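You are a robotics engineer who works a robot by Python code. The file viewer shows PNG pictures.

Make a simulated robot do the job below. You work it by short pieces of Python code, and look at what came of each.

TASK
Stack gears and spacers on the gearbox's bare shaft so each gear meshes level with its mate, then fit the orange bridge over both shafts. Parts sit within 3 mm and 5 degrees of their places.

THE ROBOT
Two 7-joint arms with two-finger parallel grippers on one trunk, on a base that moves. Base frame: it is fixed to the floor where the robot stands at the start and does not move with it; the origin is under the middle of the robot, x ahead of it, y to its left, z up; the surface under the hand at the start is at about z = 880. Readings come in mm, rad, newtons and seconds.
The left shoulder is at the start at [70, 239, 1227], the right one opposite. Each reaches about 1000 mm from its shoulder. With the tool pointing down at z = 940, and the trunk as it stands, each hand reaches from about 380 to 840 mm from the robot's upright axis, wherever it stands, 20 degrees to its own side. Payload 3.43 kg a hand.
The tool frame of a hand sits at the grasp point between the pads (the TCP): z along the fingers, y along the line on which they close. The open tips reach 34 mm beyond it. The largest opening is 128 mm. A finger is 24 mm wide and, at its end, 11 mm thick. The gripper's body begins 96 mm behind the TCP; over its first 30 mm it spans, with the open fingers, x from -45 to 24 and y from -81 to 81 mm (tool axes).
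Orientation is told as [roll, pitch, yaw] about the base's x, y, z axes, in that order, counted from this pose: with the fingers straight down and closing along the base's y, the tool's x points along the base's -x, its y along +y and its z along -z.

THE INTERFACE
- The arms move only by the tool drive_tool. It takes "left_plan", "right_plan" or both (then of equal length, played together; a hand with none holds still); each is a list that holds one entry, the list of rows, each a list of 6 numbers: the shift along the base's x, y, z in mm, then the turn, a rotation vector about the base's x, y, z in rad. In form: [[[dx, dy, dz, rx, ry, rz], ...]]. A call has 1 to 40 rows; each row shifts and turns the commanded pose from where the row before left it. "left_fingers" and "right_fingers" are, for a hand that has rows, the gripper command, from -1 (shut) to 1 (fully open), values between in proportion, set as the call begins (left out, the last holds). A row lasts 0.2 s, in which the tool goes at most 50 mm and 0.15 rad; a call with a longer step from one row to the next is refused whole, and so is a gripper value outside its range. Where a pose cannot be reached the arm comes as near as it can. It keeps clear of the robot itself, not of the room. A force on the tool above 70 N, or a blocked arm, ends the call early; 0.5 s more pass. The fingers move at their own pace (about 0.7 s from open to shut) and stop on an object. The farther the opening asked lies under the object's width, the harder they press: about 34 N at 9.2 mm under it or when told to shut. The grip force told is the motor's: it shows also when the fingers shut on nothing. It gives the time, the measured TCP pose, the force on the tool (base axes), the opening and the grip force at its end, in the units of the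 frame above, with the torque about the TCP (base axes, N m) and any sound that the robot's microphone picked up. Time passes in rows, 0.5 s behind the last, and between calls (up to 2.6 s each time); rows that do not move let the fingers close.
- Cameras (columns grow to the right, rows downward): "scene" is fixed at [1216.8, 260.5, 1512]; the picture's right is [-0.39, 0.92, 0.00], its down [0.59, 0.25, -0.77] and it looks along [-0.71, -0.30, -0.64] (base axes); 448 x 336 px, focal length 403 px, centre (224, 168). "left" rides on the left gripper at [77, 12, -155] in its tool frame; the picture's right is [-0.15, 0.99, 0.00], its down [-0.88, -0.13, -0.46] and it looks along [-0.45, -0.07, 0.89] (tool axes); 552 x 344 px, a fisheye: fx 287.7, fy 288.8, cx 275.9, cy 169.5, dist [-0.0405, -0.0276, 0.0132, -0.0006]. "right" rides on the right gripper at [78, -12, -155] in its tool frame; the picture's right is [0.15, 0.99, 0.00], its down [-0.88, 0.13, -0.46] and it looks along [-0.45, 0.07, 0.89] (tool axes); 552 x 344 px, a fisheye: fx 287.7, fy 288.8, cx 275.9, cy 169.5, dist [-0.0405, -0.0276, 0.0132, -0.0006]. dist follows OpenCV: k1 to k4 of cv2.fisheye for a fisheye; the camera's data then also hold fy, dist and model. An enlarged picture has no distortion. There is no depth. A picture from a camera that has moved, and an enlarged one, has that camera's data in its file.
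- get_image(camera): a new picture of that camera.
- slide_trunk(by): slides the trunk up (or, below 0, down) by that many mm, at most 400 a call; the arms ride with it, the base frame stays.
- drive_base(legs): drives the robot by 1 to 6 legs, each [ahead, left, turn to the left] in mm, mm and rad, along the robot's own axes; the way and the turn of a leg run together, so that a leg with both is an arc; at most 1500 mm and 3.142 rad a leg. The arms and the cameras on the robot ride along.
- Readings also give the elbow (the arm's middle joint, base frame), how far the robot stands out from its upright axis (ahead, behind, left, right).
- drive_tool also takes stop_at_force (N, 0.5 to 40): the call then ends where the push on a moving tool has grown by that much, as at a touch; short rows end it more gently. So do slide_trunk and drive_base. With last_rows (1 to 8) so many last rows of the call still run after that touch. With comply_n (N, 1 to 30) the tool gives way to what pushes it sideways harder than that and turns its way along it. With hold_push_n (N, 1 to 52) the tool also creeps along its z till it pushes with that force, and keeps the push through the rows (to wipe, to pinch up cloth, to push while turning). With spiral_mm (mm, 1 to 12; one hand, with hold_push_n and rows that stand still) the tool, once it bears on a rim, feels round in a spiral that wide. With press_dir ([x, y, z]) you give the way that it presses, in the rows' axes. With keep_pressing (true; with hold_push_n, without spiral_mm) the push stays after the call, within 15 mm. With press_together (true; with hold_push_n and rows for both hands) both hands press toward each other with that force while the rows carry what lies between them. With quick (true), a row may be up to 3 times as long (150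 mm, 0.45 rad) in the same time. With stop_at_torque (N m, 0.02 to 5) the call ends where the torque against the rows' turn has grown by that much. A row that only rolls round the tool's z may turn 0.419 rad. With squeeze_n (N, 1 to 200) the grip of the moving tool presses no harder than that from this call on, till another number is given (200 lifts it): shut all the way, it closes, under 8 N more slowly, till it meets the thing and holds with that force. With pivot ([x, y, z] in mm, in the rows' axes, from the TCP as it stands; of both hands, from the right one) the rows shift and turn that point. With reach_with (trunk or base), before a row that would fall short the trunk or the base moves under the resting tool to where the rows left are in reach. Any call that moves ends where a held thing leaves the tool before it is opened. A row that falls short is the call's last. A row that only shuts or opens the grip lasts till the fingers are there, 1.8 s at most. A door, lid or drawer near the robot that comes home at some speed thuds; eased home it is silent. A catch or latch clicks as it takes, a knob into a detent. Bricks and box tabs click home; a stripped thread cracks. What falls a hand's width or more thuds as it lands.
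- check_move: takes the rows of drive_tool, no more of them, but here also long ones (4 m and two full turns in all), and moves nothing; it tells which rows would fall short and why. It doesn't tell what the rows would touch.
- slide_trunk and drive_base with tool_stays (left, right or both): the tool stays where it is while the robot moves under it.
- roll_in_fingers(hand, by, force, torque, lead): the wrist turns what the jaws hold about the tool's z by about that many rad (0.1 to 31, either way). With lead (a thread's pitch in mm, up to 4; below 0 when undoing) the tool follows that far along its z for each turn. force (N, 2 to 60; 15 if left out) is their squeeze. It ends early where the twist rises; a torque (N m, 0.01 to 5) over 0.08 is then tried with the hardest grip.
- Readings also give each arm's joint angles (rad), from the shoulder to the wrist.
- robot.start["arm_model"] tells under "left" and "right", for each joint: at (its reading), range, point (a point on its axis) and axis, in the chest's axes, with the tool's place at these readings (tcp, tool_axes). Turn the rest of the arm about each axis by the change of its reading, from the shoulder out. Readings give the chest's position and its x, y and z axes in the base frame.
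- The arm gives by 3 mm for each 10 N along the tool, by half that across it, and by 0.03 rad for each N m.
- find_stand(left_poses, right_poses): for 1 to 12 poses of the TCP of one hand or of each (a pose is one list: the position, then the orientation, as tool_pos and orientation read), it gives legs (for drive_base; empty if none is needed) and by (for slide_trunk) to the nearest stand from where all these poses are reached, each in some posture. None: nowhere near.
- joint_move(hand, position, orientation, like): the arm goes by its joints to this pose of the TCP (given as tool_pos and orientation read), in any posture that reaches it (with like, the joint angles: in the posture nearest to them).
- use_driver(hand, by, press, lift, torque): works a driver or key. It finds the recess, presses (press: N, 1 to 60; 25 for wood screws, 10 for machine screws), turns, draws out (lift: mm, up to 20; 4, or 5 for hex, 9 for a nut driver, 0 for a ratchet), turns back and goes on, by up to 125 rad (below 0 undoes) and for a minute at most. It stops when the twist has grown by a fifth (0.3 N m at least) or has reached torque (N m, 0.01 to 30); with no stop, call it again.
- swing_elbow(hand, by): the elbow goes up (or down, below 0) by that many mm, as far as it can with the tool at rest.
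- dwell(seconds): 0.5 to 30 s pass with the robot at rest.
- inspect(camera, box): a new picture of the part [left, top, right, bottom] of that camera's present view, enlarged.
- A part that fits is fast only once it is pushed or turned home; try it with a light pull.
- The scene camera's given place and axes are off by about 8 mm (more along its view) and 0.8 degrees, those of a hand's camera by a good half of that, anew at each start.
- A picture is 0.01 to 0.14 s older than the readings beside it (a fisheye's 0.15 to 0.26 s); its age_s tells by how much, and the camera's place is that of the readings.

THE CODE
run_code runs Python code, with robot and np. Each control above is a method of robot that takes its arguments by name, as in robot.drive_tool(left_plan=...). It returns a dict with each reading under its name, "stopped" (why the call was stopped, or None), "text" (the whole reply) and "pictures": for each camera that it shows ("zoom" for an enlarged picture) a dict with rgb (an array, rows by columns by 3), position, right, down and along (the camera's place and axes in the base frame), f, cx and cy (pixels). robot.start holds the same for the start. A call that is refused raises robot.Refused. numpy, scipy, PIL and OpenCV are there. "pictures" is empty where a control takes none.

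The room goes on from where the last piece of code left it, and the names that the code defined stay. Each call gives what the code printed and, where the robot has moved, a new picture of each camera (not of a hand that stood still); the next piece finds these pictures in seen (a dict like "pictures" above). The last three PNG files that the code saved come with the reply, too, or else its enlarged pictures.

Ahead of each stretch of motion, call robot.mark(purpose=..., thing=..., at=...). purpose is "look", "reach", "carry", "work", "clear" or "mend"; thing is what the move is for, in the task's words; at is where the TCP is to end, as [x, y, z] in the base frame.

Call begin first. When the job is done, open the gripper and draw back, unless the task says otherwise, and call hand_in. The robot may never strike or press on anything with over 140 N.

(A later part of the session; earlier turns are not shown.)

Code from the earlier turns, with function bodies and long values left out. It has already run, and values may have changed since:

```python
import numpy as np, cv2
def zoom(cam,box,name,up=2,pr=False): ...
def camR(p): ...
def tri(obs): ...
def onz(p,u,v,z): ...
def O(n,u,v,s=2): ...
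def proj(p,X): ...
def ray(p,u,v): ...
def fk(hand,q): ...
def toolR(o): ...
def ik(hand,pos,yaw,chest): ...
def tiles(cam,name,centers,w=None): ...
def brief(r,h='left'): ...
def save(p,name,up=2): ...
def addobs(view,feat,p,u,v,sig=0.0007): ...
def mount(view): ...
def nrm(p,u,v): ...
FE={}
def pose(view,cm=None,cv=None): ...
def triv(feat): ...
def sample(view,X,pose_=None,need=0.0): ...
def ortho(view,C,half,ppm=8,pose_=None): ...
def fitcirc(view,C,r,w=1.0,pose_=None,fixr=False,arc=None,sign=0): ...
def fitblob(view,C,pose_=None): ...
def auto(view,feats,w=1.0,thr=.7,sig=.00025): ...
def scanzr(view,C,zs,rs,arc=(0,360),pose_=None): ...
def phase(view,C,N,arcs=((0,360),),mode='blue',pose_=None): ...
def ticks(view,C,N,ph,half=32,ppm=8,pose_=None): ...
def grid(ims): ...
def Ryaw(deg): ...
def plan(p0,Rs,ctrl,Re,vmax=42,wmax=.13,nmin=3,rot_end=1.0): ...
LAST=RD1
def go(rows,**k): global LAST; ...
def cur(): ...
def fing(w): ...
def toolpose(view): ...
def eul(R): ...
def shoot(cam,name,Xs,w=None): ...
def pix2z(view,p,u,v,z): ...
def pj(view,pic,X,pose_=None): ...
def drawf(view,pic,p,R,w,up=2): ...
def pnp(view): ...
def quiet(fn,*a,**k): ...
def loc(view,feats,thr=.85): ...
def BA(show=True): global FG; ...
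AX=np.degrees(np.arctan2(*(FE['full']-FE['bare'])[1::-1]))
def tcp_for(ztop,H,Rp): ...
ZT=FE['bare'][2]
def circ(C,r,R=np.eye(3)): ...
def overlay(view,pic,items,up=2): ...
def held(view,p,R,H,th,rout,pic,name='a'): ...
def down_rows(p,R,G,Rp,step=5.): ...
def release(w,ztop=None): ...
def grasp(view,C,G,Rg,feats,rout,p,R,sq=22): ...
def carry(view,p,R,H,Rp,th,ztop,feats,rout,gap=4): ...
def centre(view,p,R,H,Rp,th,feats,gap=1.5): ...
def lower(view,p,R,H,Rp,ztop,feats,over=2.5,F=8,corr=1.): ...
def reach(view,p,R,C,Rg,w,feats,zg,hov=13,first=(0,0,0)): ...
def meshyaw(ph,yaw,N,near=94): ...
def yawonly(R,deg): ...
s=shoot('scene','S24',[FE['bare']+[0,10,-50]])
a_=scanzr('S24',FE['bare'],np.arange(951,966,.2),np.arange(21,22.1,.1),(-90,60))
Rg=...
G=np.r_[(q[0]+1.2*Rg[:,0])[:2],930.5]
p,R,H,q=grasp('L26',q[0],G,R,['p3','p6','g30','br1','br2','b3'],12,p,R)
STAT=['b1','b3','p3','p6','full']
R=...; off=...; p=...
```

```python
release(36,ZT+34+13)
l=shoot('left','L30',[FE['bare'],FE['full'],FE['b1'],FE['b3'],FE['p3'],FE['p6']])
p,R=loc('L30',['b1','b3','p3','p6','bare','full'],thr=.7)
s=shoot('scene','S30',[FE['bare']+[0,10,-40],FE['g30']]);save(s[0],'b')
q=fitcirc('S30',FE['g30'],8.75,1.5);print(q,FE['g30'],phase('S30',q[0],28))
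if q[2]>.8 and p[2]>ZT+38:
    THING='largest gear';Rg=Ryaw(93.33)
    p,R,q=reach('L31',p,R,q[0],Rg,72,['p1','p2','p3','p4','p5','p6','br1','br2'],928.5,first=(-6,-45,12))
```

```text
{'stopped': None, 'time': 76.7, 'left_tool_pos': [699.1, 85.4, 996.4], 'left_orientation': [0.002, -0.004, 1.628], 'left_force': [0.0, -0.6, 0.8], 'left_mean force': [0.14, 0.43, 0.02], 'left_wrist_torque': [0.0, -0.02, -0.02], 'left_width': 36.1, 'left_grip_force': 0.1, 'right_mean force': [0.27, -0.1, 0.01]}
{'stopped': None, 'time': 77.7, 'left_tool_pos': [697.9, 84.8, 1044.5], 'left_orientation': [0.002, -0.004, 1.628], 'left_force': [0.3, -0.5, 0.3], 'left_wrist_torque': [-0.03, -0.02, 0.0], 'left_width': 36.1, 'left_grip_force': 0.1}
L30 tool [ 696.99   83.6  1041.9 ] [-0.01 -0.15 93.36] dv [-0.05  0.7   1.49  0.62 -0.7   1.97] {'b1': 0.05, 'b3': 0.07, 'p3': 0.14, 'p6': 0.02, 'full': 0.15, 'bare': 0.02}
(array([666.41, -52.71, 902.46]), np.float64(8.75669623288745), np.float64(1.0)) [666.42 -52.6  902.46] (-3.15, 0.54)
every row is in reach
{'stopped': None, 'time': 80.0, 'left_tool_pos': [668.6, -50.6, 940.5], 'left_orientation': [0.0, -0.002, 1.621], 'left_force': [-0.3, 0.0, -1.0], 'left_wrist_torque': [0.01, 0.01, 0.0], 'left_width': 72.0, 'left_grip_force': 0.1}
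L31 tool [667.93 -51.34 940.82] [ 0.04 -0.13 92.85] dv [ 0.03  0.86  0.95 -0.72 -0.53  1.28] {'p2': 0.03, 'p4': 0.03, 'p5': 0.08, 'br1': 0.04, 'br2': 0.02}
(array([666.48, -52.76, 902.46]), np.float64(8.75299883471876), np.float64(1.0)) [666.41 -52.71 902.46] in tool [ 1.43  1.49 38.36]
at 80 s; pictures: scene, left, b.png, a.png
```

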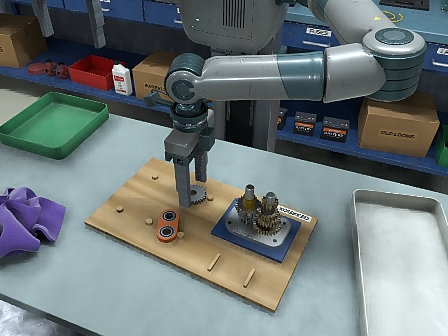

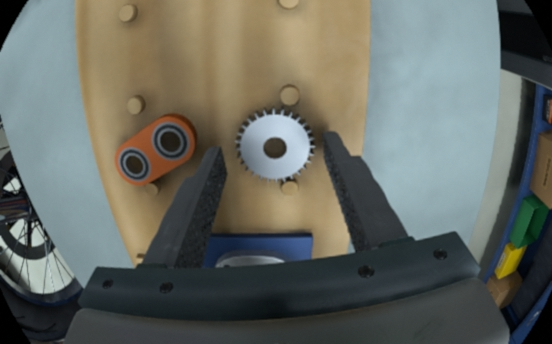

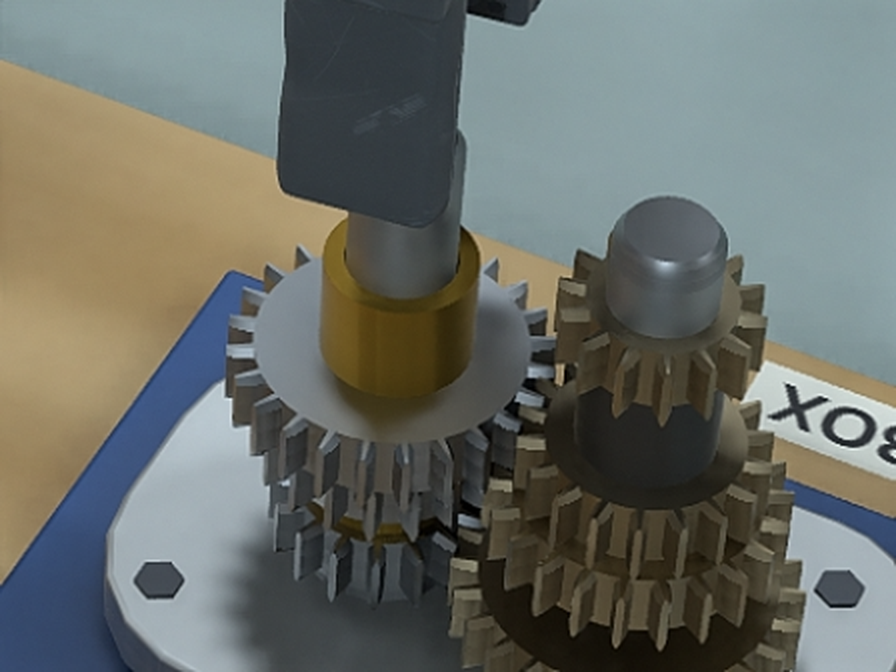

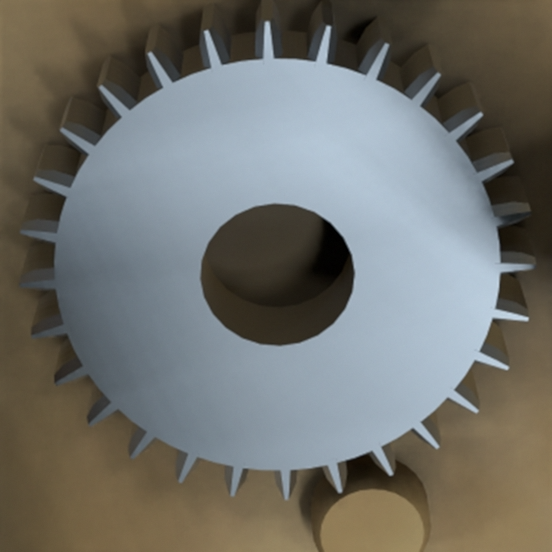

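```python
G=np.r_[(q[0]+.6*Rg[:,0])[:2],928.6];G[:2]=p[:2]+.85*(G-p)[:2]
p,R,H,q=grasp('L32',q[0],G,R,['p2','p4','p5','br1','br2'],25.5,p,R)
ph=phase('L32',q[0],28,[(-150,-20),(30,160)]);print(ph,eul(R))
if 55<LAST['left_width']<60 and q[2]>.8:
    y=meshyaw(ph[0],eul(R)[2],28);print('place yaw',y)
    Rp=yawonly(R,y)
    p,R,C=carry('L33',p,R,H,Rp,11,ZT-14.4,STAT,25.5,gap=6);print(phase('L33',C,28,[(-150,-20),(30,160)]))
    print(fitcirc('L33',FE['bare'],7,.8,fixr=True,arc=[(30,160)]),FE['bare'])
```

```text
{'stopped': None, 'time': 81.0, 'left_tool_pos': [667.3, -52.9, 929.2], 'left_orientation': [0.002, -0.002, 1.621], 'left_force': [-0.2, 0.2, 0.4], 'left_wrist_torque': [0.02, -0.02, 0.02], 'left_width': 72.0, 'left_grip_force': 0.0}
{'stopped': None, 'time': 82.0, 'left_tool_pos': [667.1, -52.9, 929.2], 'left_orientation': [0.002, 0.001, 1.621], 'left_force': [0.1, 0.7, -0.6], 'left_mean force': [0.03, 0.11, -0.04], 'left_wrist_torque': [0.05, 0.01, 0.06], 'left_width': 58.7, 'left_grip_force': 19.9, 'right_mean force': [0.15, 0.21, -0.03]}
L32 tool [665.82 -52.57 929.62] [ 0.1   0.22 92.84] dv [-0.87  0.83  1.63  0.58  0.74  0.55] {'p2': 0.05, 'p4': 0.04, 'p5': 0.11, 'br2': 0.03, 'br1': 0.08}
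(array([665.81, -52.68, 902.46]), np.float64(8.760411854812503), np.float64(1.0)) (array([665.81, -52.69, 902.46]), np.float64(25.430172285336024), np.float64(0.8055555555555556)) in tool [ 0.   -0.03 27.16]
(-3.15, 0.54) [ 0.1   0.22 92.84]
place yaw 91.9757129777206
{'stopped': None, 'time': 85.2, 'left_tool_pos': [699.0, 82.3, 1042.1], 'left_orientation': [0.001, -0.002, 1.609], 'left_force': [0.5, 0.4, -0.9], 'left_wrist_torque': [-0.01, 0.02, 0.03], 'left_width': 58.7, 'left_grip_force': 20.1}
L33 tool [ 698.44   82.77 1043.33] [ 0.05 -0.06 92.29] dv [-0.67  0.95  1.75  0.72 -1.24  2.47] {'b1': 0.06, 'b3': 0.08, 'p3': 0.2, 'p6': 0.04, 'full': 0.03}
expected top [ 698.45   82.8  1016.17] bore (array([ 698.45,   82.81, 1016.17]), np.float64(8.7925895701501), np.float64(0.8444444444444444)) outer (array([ 698.45,   82.8 , 1016.17]), np.float64(25.44844095734136), np.float64(0.75))
offset to shaft [-0.06 -3.32 15.2 ]
(-4.62, 0.23)
(array([ 698.86,   86.64, 1000.97]), 7, np.float64(0.8769230769230769)) [ 698.5    86.11 1000.97]
at 85 s; pictures: scene, left, g.png, a.png
```

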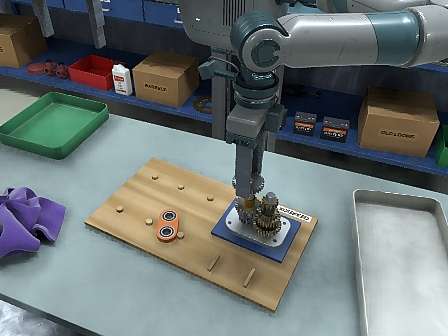

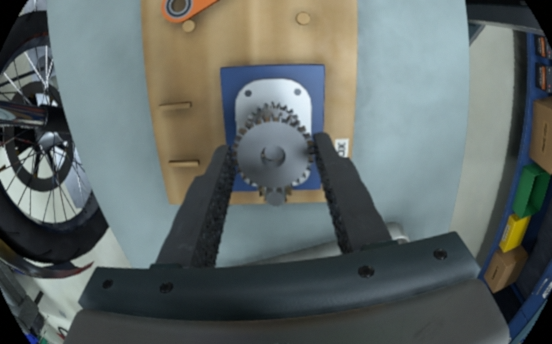

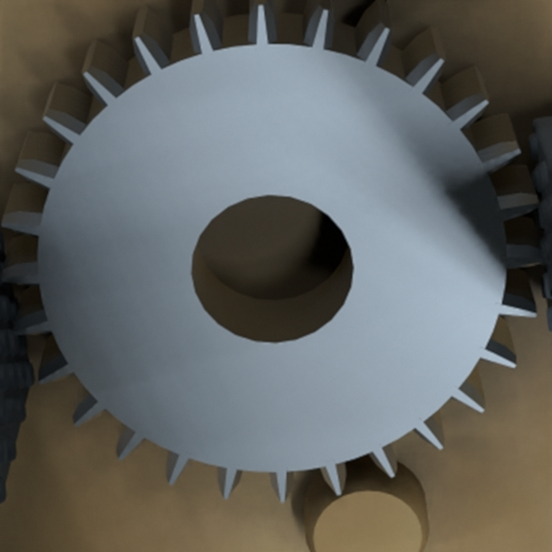

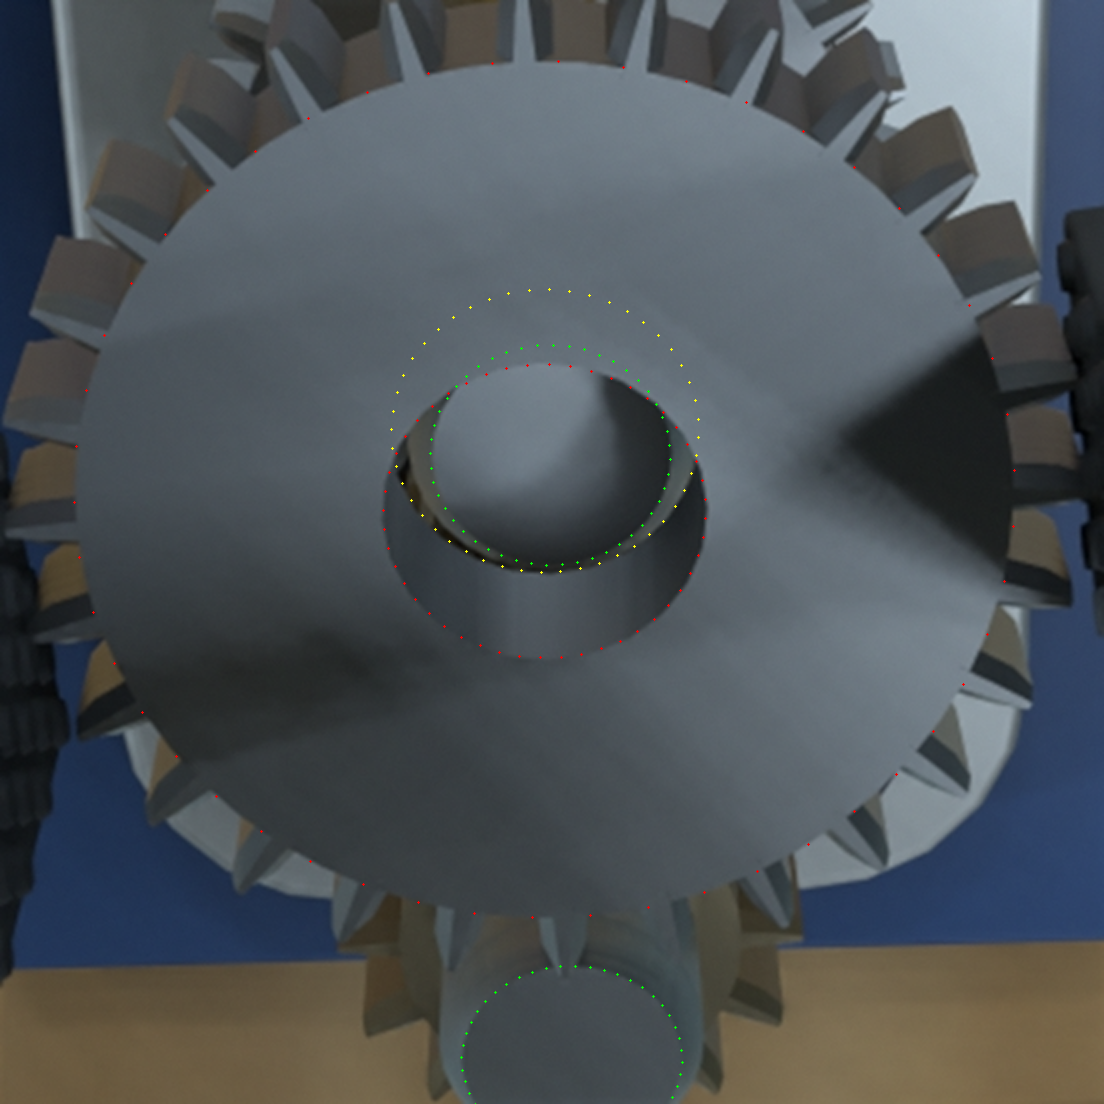

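```python
p,R,off=centre('L34',p,R,H,R,11,STAT,gap=2.8)
if np.hypot(*off[:2])<1.7 and off[2]>11: p,R,off=lower('L35',p,R,H,R,ZT-14.4,['b1','b3','p3','p6','bare','full'],over=2.0,corr=.8)
```

```text
{'stopped': None, 'time': 86.0, 'left_tool_pos': [698.7, 87.1, 1043.5], 'left_orientation': [0.003, -0.002, 1.609], 'left_force': [0.7, -0.5, -1.8], 'left_wrist_torque': [0.01, 0.0, -0.01], 'left_width': 58.7, 'left_grip_force': 20.2}
L34 tool [ 699.09   84.88 1042.98] [ 0.07 -0.   92.28] dv [0.78 0.22 1.29 0.65 0.26 1.14] {'b1': 0.01, 'b3': 0.05, 'p3': 0.04, 'p6': 0.03, 'full': 0.01}
offset [ 0.59 -1.24 14.85]
{'stopped': None, 'time': 88.1, 'left_tool_pos': [698.3, 86.9, 1013.4], 'left_orientation': [0.0, 0.003, 1.608], 'left_force': [0.2, -3.7, -0.3], 'left_wrist_torque': [-0.06, -0.03, -0.01], 'left_width': 58.7, 'left_grip_force': 20.8}
L35 tool [ 698.21   86.6  1015.14] [-0.02  0.26 92.22] dv [-0.05  0.27  2.78  0.35  1.16  2.26] {'b1': 0.06, 'b3': 0.04, 'p3': 0.11, 'p6': 0.03, 'bare': 0.06, 'full': 0.04}
top vs seat [-0.24  0.36  1.41]
at 88 s; pictures: scene, left, a.png, b.png
```

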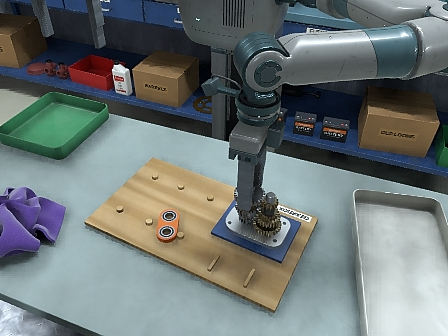

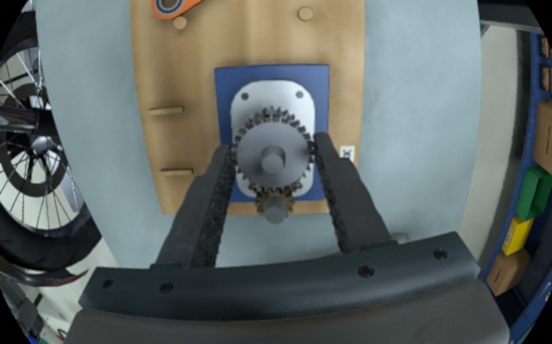

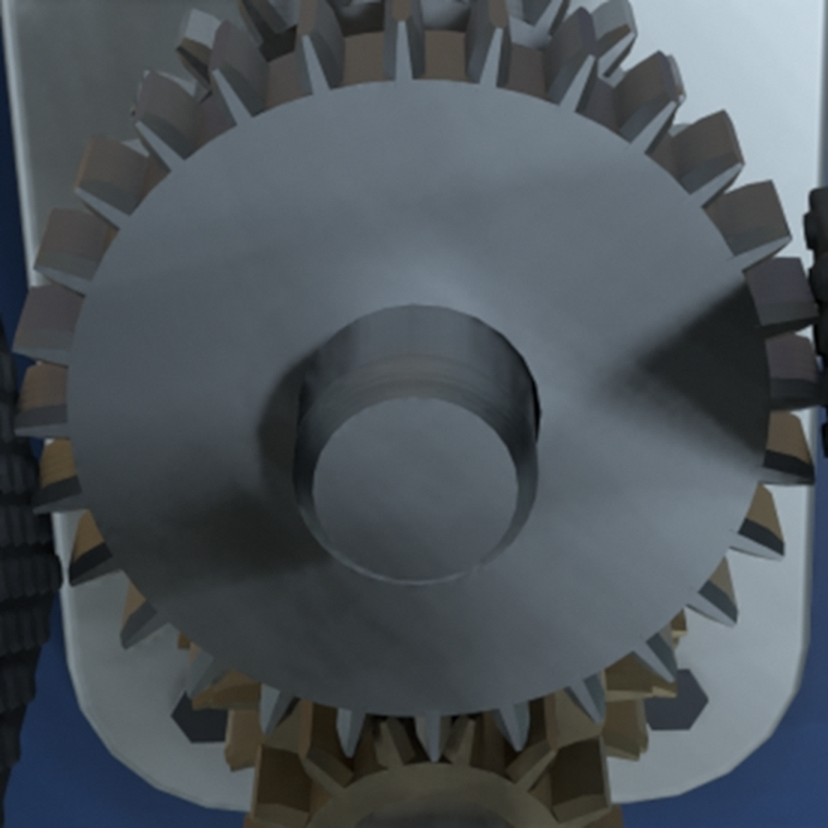

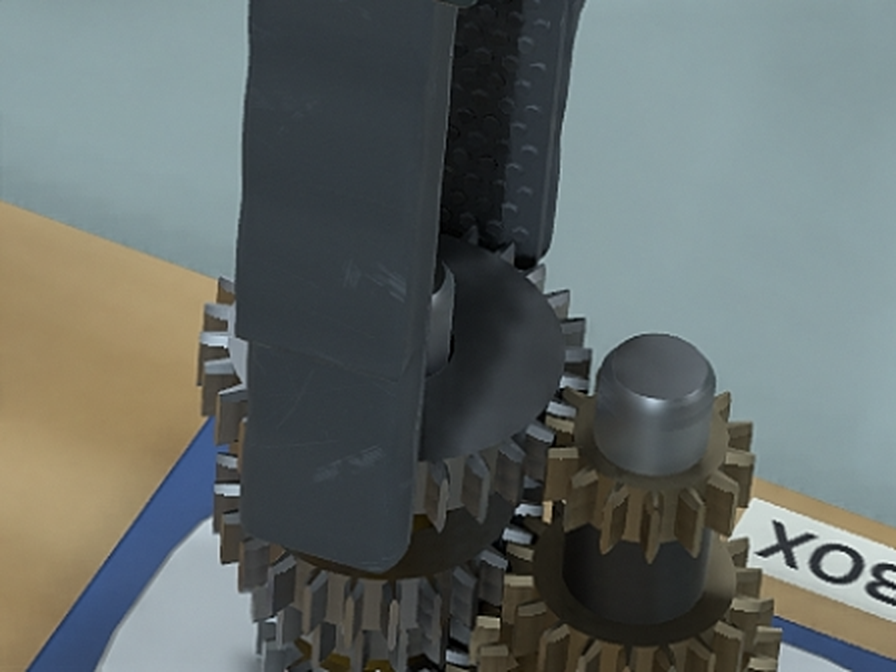

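```python
release(70,ZT+34+13)
l=shoot('left','L36',[FE['bare'],FE['full'],FE['b1'],FE['b3'],FE['p3'],FE['p6']])
p,R=loc('L36',['b1','b3','p3','p6','bare','full'],thr=.7)
s=shoot('scene','S36',[FE['bare']+[0,10,-40],(FE['br1']+FE['br2'])/2]);save(s[0],'b')
a_=scanzr('L36',FE['bare'],np.arange(980,995,.2),np.arange(25.1,25.9,.1));print('seated',a_,scanzr('S36',FE['bare'],np.arange(980,995,.2),np.arange(25,26.1,.1),(10,170)),'mate',scanzr('S36',FE['full'],np.arange(980,995,.2),np.arange(11,12.1,.1),(-60,100)))
q1=fitcirc('S36',FE['br1'],8.8,1.5);q2=fitcirc('S36',FE['br2'],8.8,1.5);print(q1,q2,FE['br1'],FE['br2'])
BC=(FE['br1']+FE['br2'])/2;BA_=np.degrees(np.arctan2(*(FE['br2']-FE['br1'])[1::-1]));print(BC,BA_)
print('ends',fitcirc('L25',FE['br1'],19,1.5,arc=[(115,290)]),fitcirc('L25',FE['br2'],19,1.5,arc=[(-65,110)]))
if min(q1[2],q2[2])>.8 and p[2]>ZT+38 and abs(a_[0][1]-986.6)<1.6:
    THING='orange bridge';Rg=Ryaw(90+BA_);G=np.r_[(BC+.8*Rg[:,0])[:2],928.6]
    robot.mark(purpose='reach',thing=THING,at=G.round(1).tolist())
    rows=plan(p,R,[p+[15,-55,12],G+[0,0,105],np.r_[G[:2],BC[2]+38]],Rg);t=robot.check_move(left_plan=[rows.tolist()])['text'];assert 'every row' in t
    go(rows,left_fingers=fing(94))
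    fs=['p2','p3','p4','p5','p6','br1','br2']
    l=shoot('left','L37',[FE[f] for f in fs]);p,R=loc('L37',fs);print('in tool',R.T@(FE['br1']-p),R.T@(FE['br2']-p))
    save(shoot('left','L37',[BC],w=(170,170))[0],'a',1.5)
```

```text
{'stopped': None, 'time': 89.5, 'left_tool_pos': [698.5, 87.2, 1013.6], 'left_orientation': [0.0, 0.004, 1.608], 'left_force': [0.5, 0.3, 0.2], 'left_mean force': [-0.19, -1.0, -0.83], 'left_wrist_torque': [-0.03, 0.03, -0.03], 'left_width': 69.4, 'left_grip_force': 0.0, 'right_mean force': [0.09, 0.09, -0.05]}
{'stopped': None, 'time': 90.6, 'left_tool_pos': [697.2, 89.5, 1046.7], 'left_orientation': [0.001, 0.004, 1.609], 'left_force': [-0.7, 0.8, 0.1], 'left_wrist_torque': [0.06, 0.01, 0.02], 'left_width': 69.4, 'left_grip_force': 0.0}
L36 tool [ 696.77   88.39 1044.6 ] [ 0.07  0.25 92.24] dv [ 0.78  1.13 -2.55  0.18  0.39 -0.51] {'b1': 0.03, 'b3': 0.08, 'p3': 0.03, 'p6': 0.01, 'bare': 0.06, 'full': 0.1}
seated [[2.53, 985.8, 25.5], [1.15, 992.8, 25.5], [1.11, 980.2, 25.4]] [[2.67, 986.8, 25.3], [1.25, 983.6, 25.6], [1.24, 982.0, 25.8]] mate [[1.66, 986.6, 11.4], [1.46, 990.2, 11.7], [1.12, 982.2, 11.3]]
(array([745.85, -65.99, 901.47]), np.float64(8.857522987641593), np.float64(1.0)) (array([784.58, -49.94, 901.48]), np.float64(8.852453858912964), np.float64(0.9944444444444445)) [745.83 -65.97 901.47] [784.54 -49.92 901.48]
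[765.19 -57.95 901.47] 22.519162773702462
ends (array([745.8 , -65.96, 901.47]), np.float64(19.947191451605587), np.float64(1.0)) (array([784.54, -49.92, 901.48]), np.float64(19.975361209303966), np.float64(1.0))
{'stopped': None, 'time': 93.3, 'left_tool_pos': [767.6, -57.8, 940.1], 'left_orientation': [0.002, -0.007, 1.964], 'left_force': [0.5, 0.2, 0.2], 'left_wrist_torque': [0.03, 0.03, 0.0], 'left_width': 93.8, 'left_grip_force': 0.1}
L37 tool [767.39 -58.42 939.74] [  0.14  -0.42 112.6 ] dv [-0.01  0.44  1.2   0.56 -0.39  1.23] {'p5': 0.11, 'p6': 0.05, 'br1': 0.01, 'br2': 0.03}
in tool [-1.03 22.71 38.34] [ -0.98 -19.2   38.23]
at 93 s; pictures: scene, left, b.png, a.png
```

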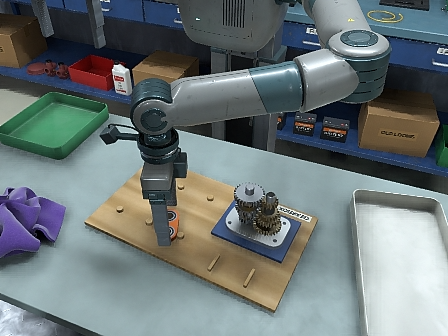

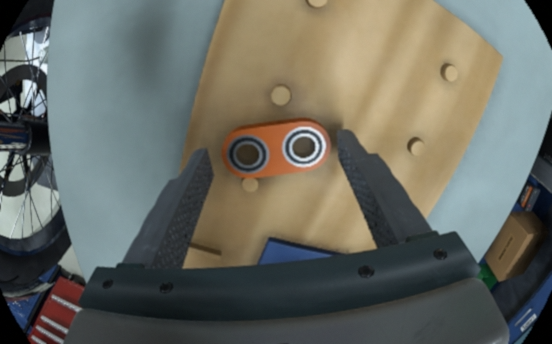

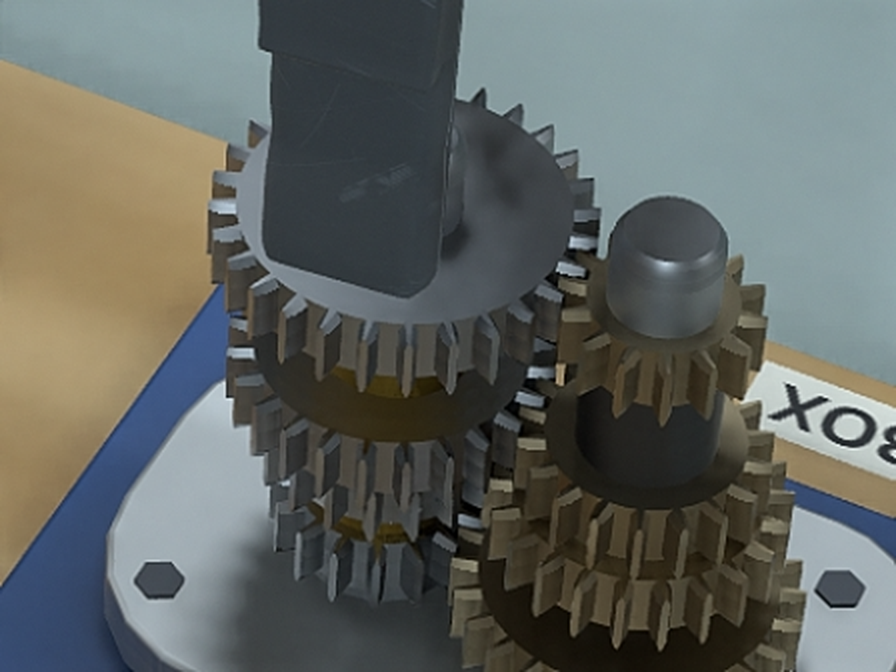

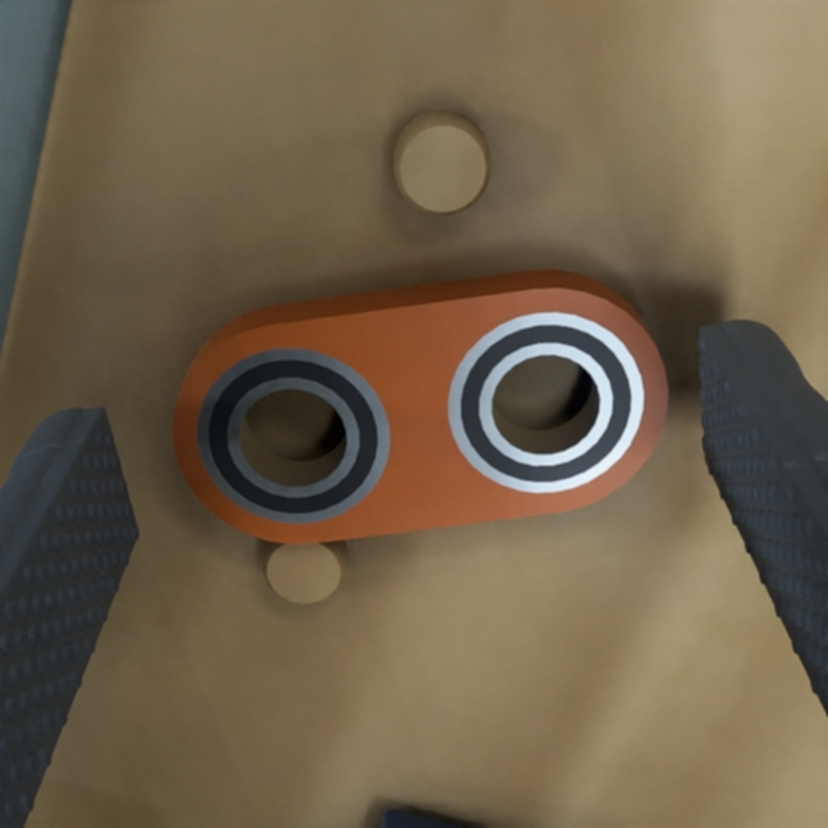

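```python
G=np.r_[(BC+.8*Rg[:,0])[:2],928.3];G[:2]=p[:2]+.85*(G-p)[:2]
go(plan(p,R,[G],R));go(np.zeros((1,6)),left_fingers=-1,squeeze_n=24)
fs=['p1','p2','p3','p5','p6']
l=shoot('left','L38',[FE[f] for f in fs+['br1','br2']]);p,R=loc('L38',fs,thr=.7)
q1=fitcirc('L38',FE['br1'],8.85,1.2);q2=fitcirc('L38',FE['br2'],8.85,1.2);print(q1,q2)
H1=R.T@(q1[0]-p);H2=R.T@(q2[0]-p);print(H1,H2)
save(shoot('left','L38',[BC],w=(170,170))[0],'a',1.5)
```

```text
{'stopped': None, 'time': 94.5, 'left_tool_pos': [764.6, -56.8, 929.5], 'left_orientation': [0.002, -0.007, 1.964], 'left_force': [0.6, 0.8, 0.0], 'left_wrist_torque': [0.0, 0.02, 0.02], 'left_width': 93.8, 'left_grip_force': 0.1}
{'stopped': None, 'time': 95.7, 'left_tool_pos': [764.2, -56.5, 929.4], 'left_orientation': [0.002, -0.009, 1.964], 'left_force': [-0.3, -0.4, -0.5], 'left_mean force': [0.19, -0.3, -0.12], 'left_wrist_torque': [0.03, -0.03, -0.01], 'left_width': 81.5, 'left_grip_force': 21.1, 'right_mean force': [-0.13, -0.1, 0.08]}
L38 tool [765.61 -56.93 929.78] [  0.14  -0.48 112.57] dv [0.63 2.06 0.35 1.68 0.44 1.55] {'p1': 0.03, 'p2': 0.11, 'p5': 0.07, 'p6': 0.07}
(array([746.48, -65.65, 901.47]), np.float64(8.872829327257051), np.float64(1.0)) (array([785.19, -49.56, 901.48]), np.float64(8.894306988353726), np.float64(1.0))
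[ 0.94 20.94 28.36] [  0.95 -20.98  28.25]
at 96 s; pictures: scene, left, a.png
```

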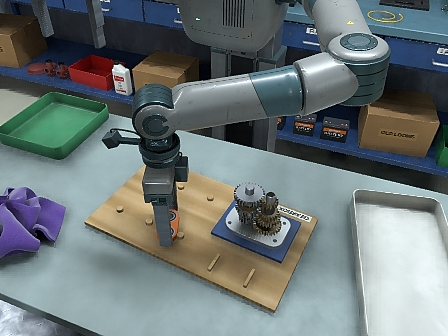

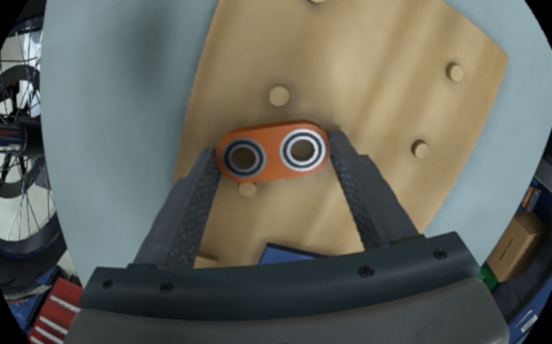

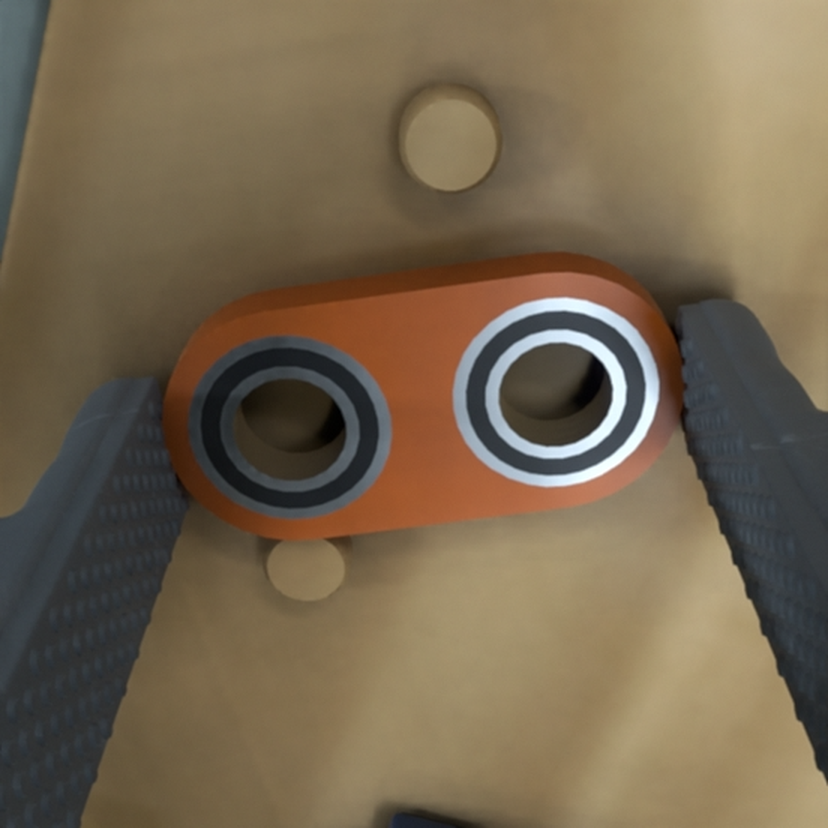

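```python
HB=(H1+H2)/2;MID=(FE['bare']+FE['full'])/2
ang=np.degrees(np.arctan2(*(q2[0]-q1[0])[1::-1]));Rp=yawonly(R,eul(R)[2]+AX-ang)
def tcpB(ztop,Rp): return np.r_[MID[:2],ztop]-Rp@HB
G=tcpB(ZT+10+7,Rp)
rows=plan(p,R,[np.r_[(p+10*R[:,0])[:2],G[2]+25],G+[0,0,30],G],Rp);t=robot.check_move(left_plan=[rows.tolist()+[[0,0,-25,0,0,0]]])['text'];print(len(rows),t);assert 'every row' in t
robot.mark(purpose='carry',thing=THING,at=tcpB(ZT-4.4,Rp).round(1).tolist())
go(rows)
FS=['b3','b4','p3','p6','p5','p2']
def bview(view):
    p,R=cur();l=shoot('left',view,[p+R@H1,p+R@H2]+[FE[f] for f in FS]);p,R=loc(view,FS,thr=.7)
    w=shoot('left',view,[p+R@HB],w=(140,140))[0];it=[]
    for Hh,f in((H1,'bare'),(H2,'full')):
        C=p+R@Hh;q=fitcirc(view,C,8.85,.8);s_=fitcirc(view,FE[f],7,.8,fixr=True,arc=[(120,240)])
        print(f,'bore-shaft',C-FE[f],'seen bore dev',q[0]-C,round(q[1],2),round(q[2],2),'seen shaft dev',s_[0]-FE[f],round(s_[2],2))
        it+=[(circ(C,8.85),(255,0,0)),(circ(C+R[:,2]*10,8.85),(255,255,0)),(circ(FE[f],7),(0,255,0))]
    save(overlay(view,w,it),'a',1);save(shoot('scene','S'+view,[MID+[0,0,-5]])[0],'b');return p,R
p,R=bview('L39')
```

```text
12 every row is in reach
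{'stopped': None, 'time': 99.2, 'left_tool_pos': [698.8, 108.8, 1049.5], 'left_orientation': [-0.001, -0.008, 3.068], 'left_force': [-0.3, -0.2, -0.8], 'left_wrist_torque': [-0.03, 0.01, -0.03], 'left_width': 81.5, 'left_grip_force': 20.3}
L39 tool [ 700.16  108.73 1047.92] [ -0.12  -0.49 175.91] dv [-1.2   2.21  0.43  0.43  0.58  0.95] {'b3': 0.13, 'b4': 0.06, 'p3': 0.02, 'p6': 0.03, 'p5': 0.1, 'p2': 0.03}
bare bore-shaft [ 0.86  1.75 18.54] seen bore dev [-0.02 -0.03  0.  ] 8.88 0.81 seen shaft dev [-0.52 -0.05  0.  ] 0.68
full bore-shaft [ 0.93  1.8  18.74] seen bore dev [ 0.05 -0.01  0.  ] 8.91 0.91 seen shaft dev [ 0.15 -0.04  0.  ] 0.77
at 99 s; pictures: scene, left, a.png, b.png
```

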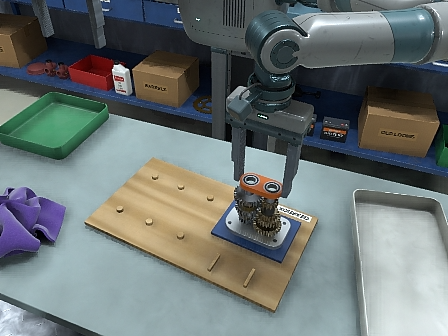

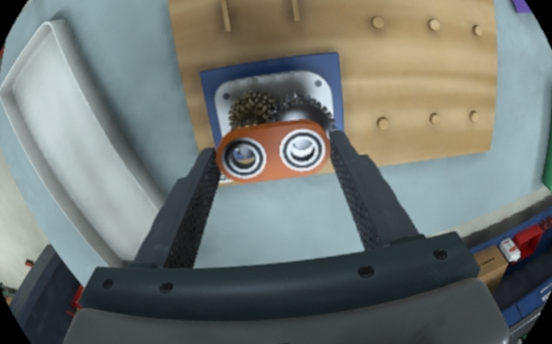

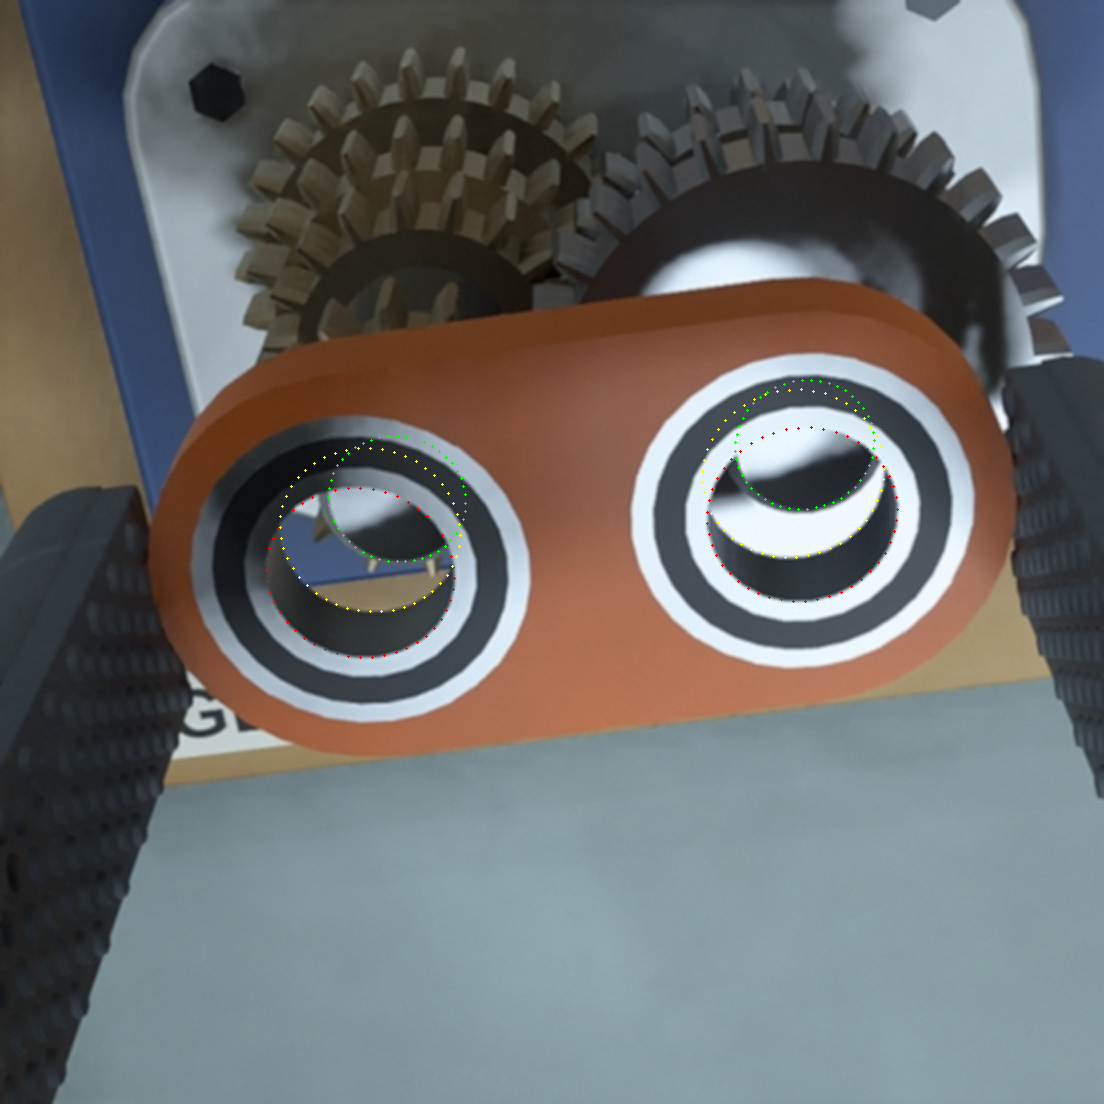

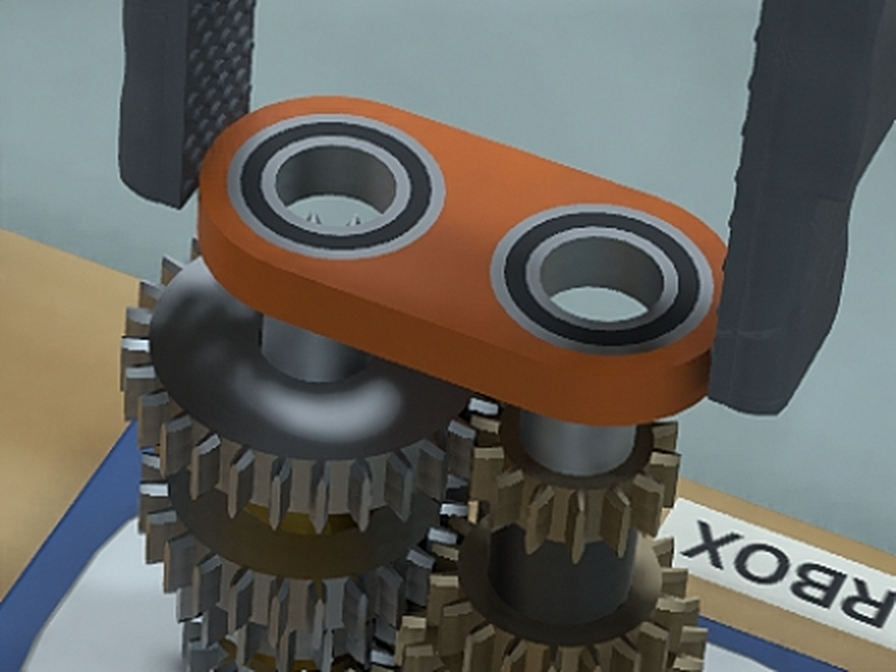

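```python
d=tcpB(ZT+10+3.5,R)-p;d[:2]*=.8
go([np.r_[d,0,0,0]/2]*2)
p,R=bview('L40');off=p+R@HB-MID
if np.hypot(*off[:2])<1.7 and off[2]>10:
    G=tcpB(ZT-4.4-3.5,R);G[:2]=p[:2]+.8*(G-p)[:2]
    r=go(down_rows(p,R,G,R,step=4),stop_at_force=10)
    p,R=bview('L41')
```

```text
{'stopped': None, 'time': 99.9, 'left_tool_pos': [698.2, 104.4, 1042.3], 'left_orientation': [-0.002, -0.008, 3.068], 'left_force': [0.6, 0.1, -0.9], 'left_wrist_torque': [0.04, -0.01, -0.01], 'left_width': 81.5, 'left_grip_force': 20.8}
L40 tool [ 698.82  105.6  1044.65] [ -0.13  -0.46 175.87] dv [-0.85  2.72  2.11  1.22  0.25  0.72] {'b3': 0.11, 'b4': 0.13, 'p3': 0.02, 'p6': 0.08, 'p5': 0.09, 'p2': 0.02}
bare bore-shaft [-0.47 -1.38 15.27] seen bore dev [ 0.03 -0.01  0.  ] 8.87 0.74 seen shaft dev [-0.42  0.22  0.  ] 0.62
full bore-shaft [-0.38 -1.33 15.47] seen bore dev [0.09 0.02 0.  ] 8.89 0.91 seen shaft dev [0.22 0.03 0.  ] 0.92
{'stopped': "stopped in row 8 (left hand): the force on the tool changed by as much as was asked; the commanded pose now lies on the row's line, as far along as the tool got", 'time': 102.2, 'left_tool_pos': [697.6, 106.4, 1024.0], 'left_orientation': [-0.008, -0.005, 3.067], 'left_force': [0.8, 0.3, 0.8], 'left_wrist_torque': [0.03, -0.02, -0.01], 'left_width': 81.5, 'left_grip_force': 20.3}
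L41 tool [ 698.77  106.54 1024.88] [ -0.38  -0.28 175.92] dv [-0.2   1.79  1.01 -0.24  1.94 -0.08] {'b3': 0.07, 'b4': 0.13, 'p3': 0.06, 'p6': 0.07, 'p5': 0.1, 'p2': 0.16}
bare bore-shaft [-0.41 -0.32 -4.59] seen bore dev [0.1  0.07 0.  ] 8.92 0.8 seen shaft dev [-0.08 -0.08  0.  ] 0.53
full bore-shaft [-0.36 -0.28 -4.2 ] seen bore dev [-0.    0.26  0.  ] 9.06 0.74 seen shaft dev [-0.21  0.16  0.  ] 0.82
at 102 s; pictures: scene, left, a.png, b.png
```

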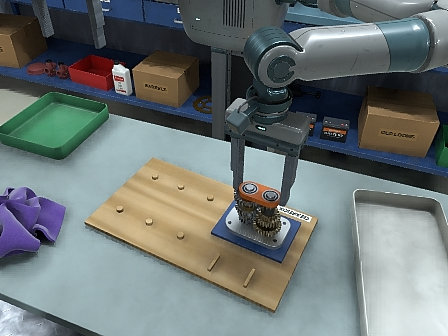

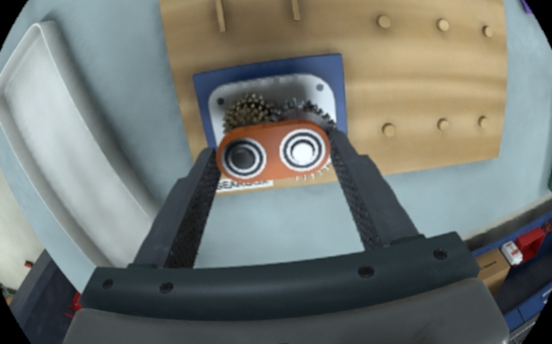

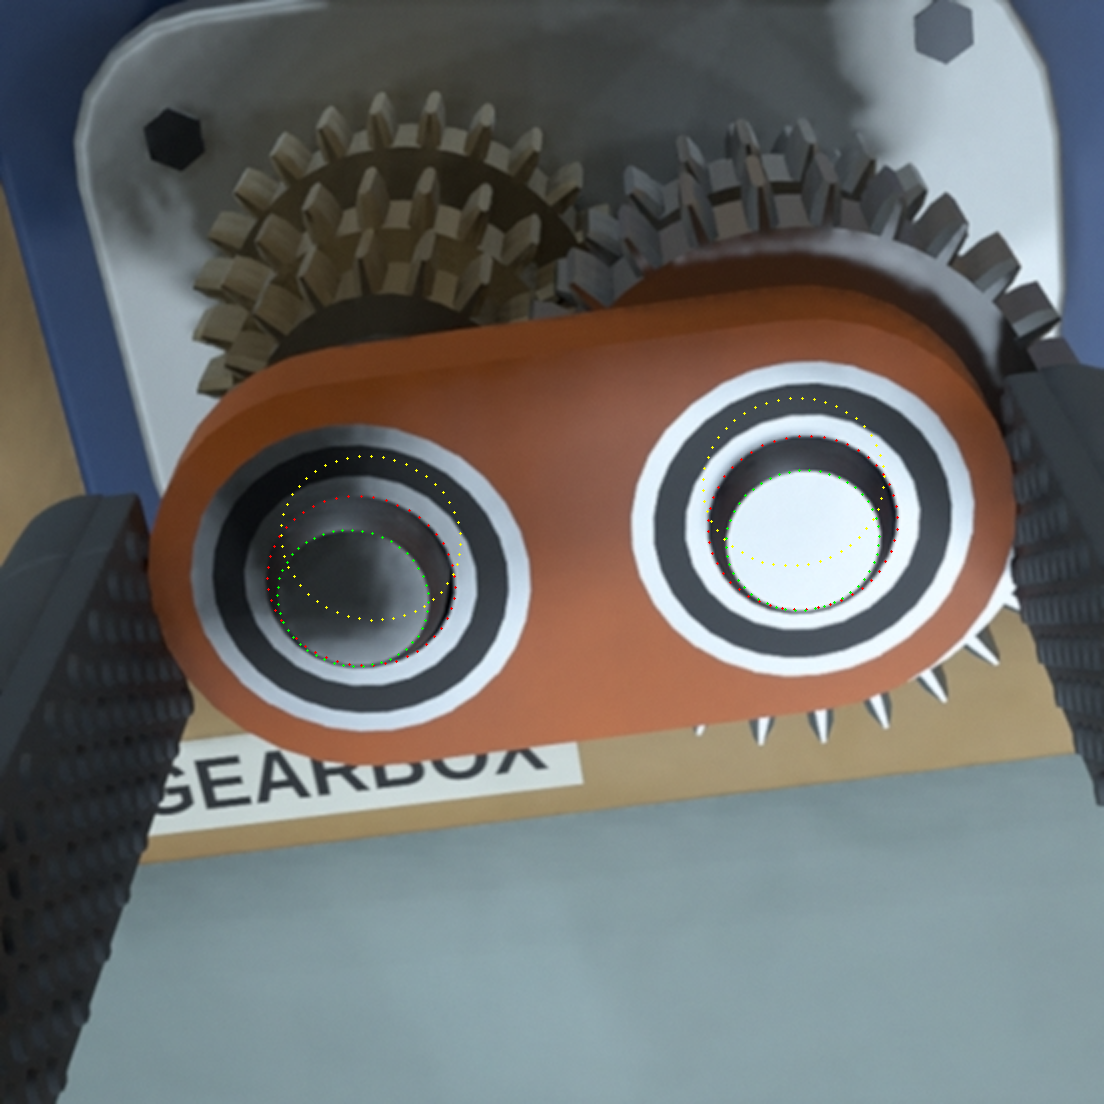

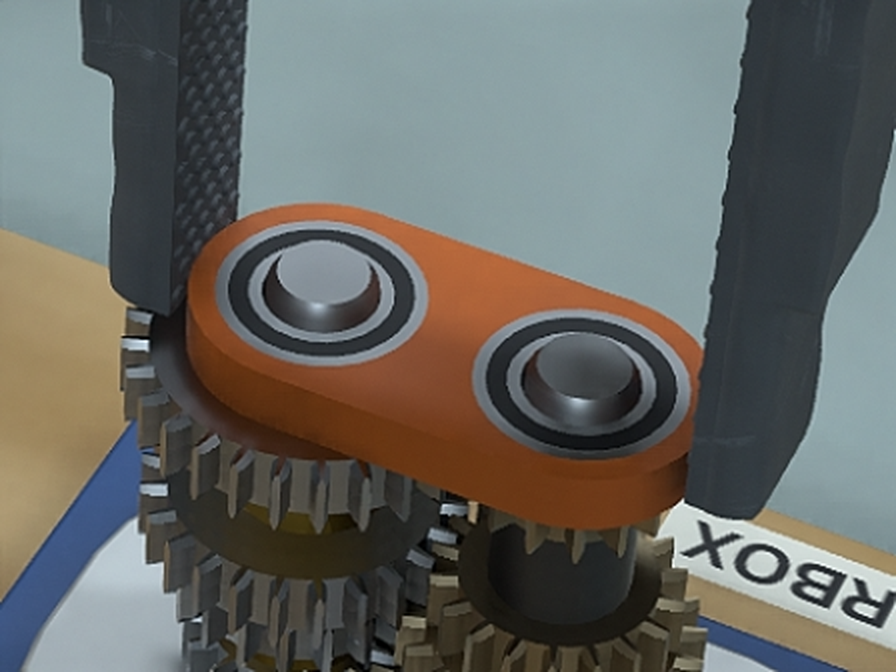

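```python
release(104,1140)
s=shoot('scene','S42',[MID+[0,-3,-42]],w=(84,63));s2=shoot('scene','S42',[MID+[0,0,-30],MID+[0,0,-60]]);rr=shoot('right','R42',[MID+[0,0,-40]],w=(52,52))
save(s[0],'a');save(rr[0],'b',1.7)
for n,f,z,r_,arc in[('bridge/bare','bare',996.6,15.5,(-60,100)),('bridge/full','full',996.6,15.5,(-60,100)),('28T','bare',986.6,25.5,(-90,10)),('24T','bare',957.6,21.5,(-20,70)),('18T mate','full',957.6,15.5,(-40,90))]:
    print(n,scanzr('S42',FE[f],np.arange(z-5,z+5,.2),np.arange(r_-.7,r_+.8,.1),arc)[0])
for f in('bare','full'): print(f,fitcirc('S42',np.r_[FE[f][:2],996.6],15.7,1.),FE[f])
```

```text
{'stopped': None, 'time': 102.9, 'left_tool_pos': [697.6, 106.2, 1025.1], 'left_orientation': [0.001, -0.006, 3.07], 'left_force': [0.0, -0.5, 1.1], 'left_mean force': [0.35, 0.19, 0.11], 'left_wrist_torque': [0.0, 0.0, 0.03], 'left_width': 103.4, 'left_grip_force': 0.0, 'right_mean force': [0.05, 0.06, -0.02]}
{'stopped': None, 'time': 104.4, 'left_tool_pos': [697.5, 106.5, 1141.8], 'left_orientation': [0.002, -0.004, 3.07], 'left_force': [0.1, 0.7, 1.2], 'left_wrist_torque': [-0.02, 0.03, -0.04], 'left_width': 103.4, 'left_grip_force': 0.0}
bridge/bare [3.51, 998.4, 15.3]
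bridge/full [3.86, 998.8, 15.1]
28T [4.05, 986.8, 25.7]
24T [2.01, 957.8, 21.9]
18T mate [3.0, 957.8, 15.5]
bare (array([698.29,  85.77, 996.6 ]), np.float64(15.896925088075955), np.float64(0.9388888888888889)) [ 698.5    86.11 1000.97]
full (array([700.66, 127.34, 996.6 ]), np.float64(15.939359683723179), np.float64(0.9333333333333333)) [ 701.44  127.88 1000.98]
at 104 s; pictures: scene, left, a.png, b.png
```

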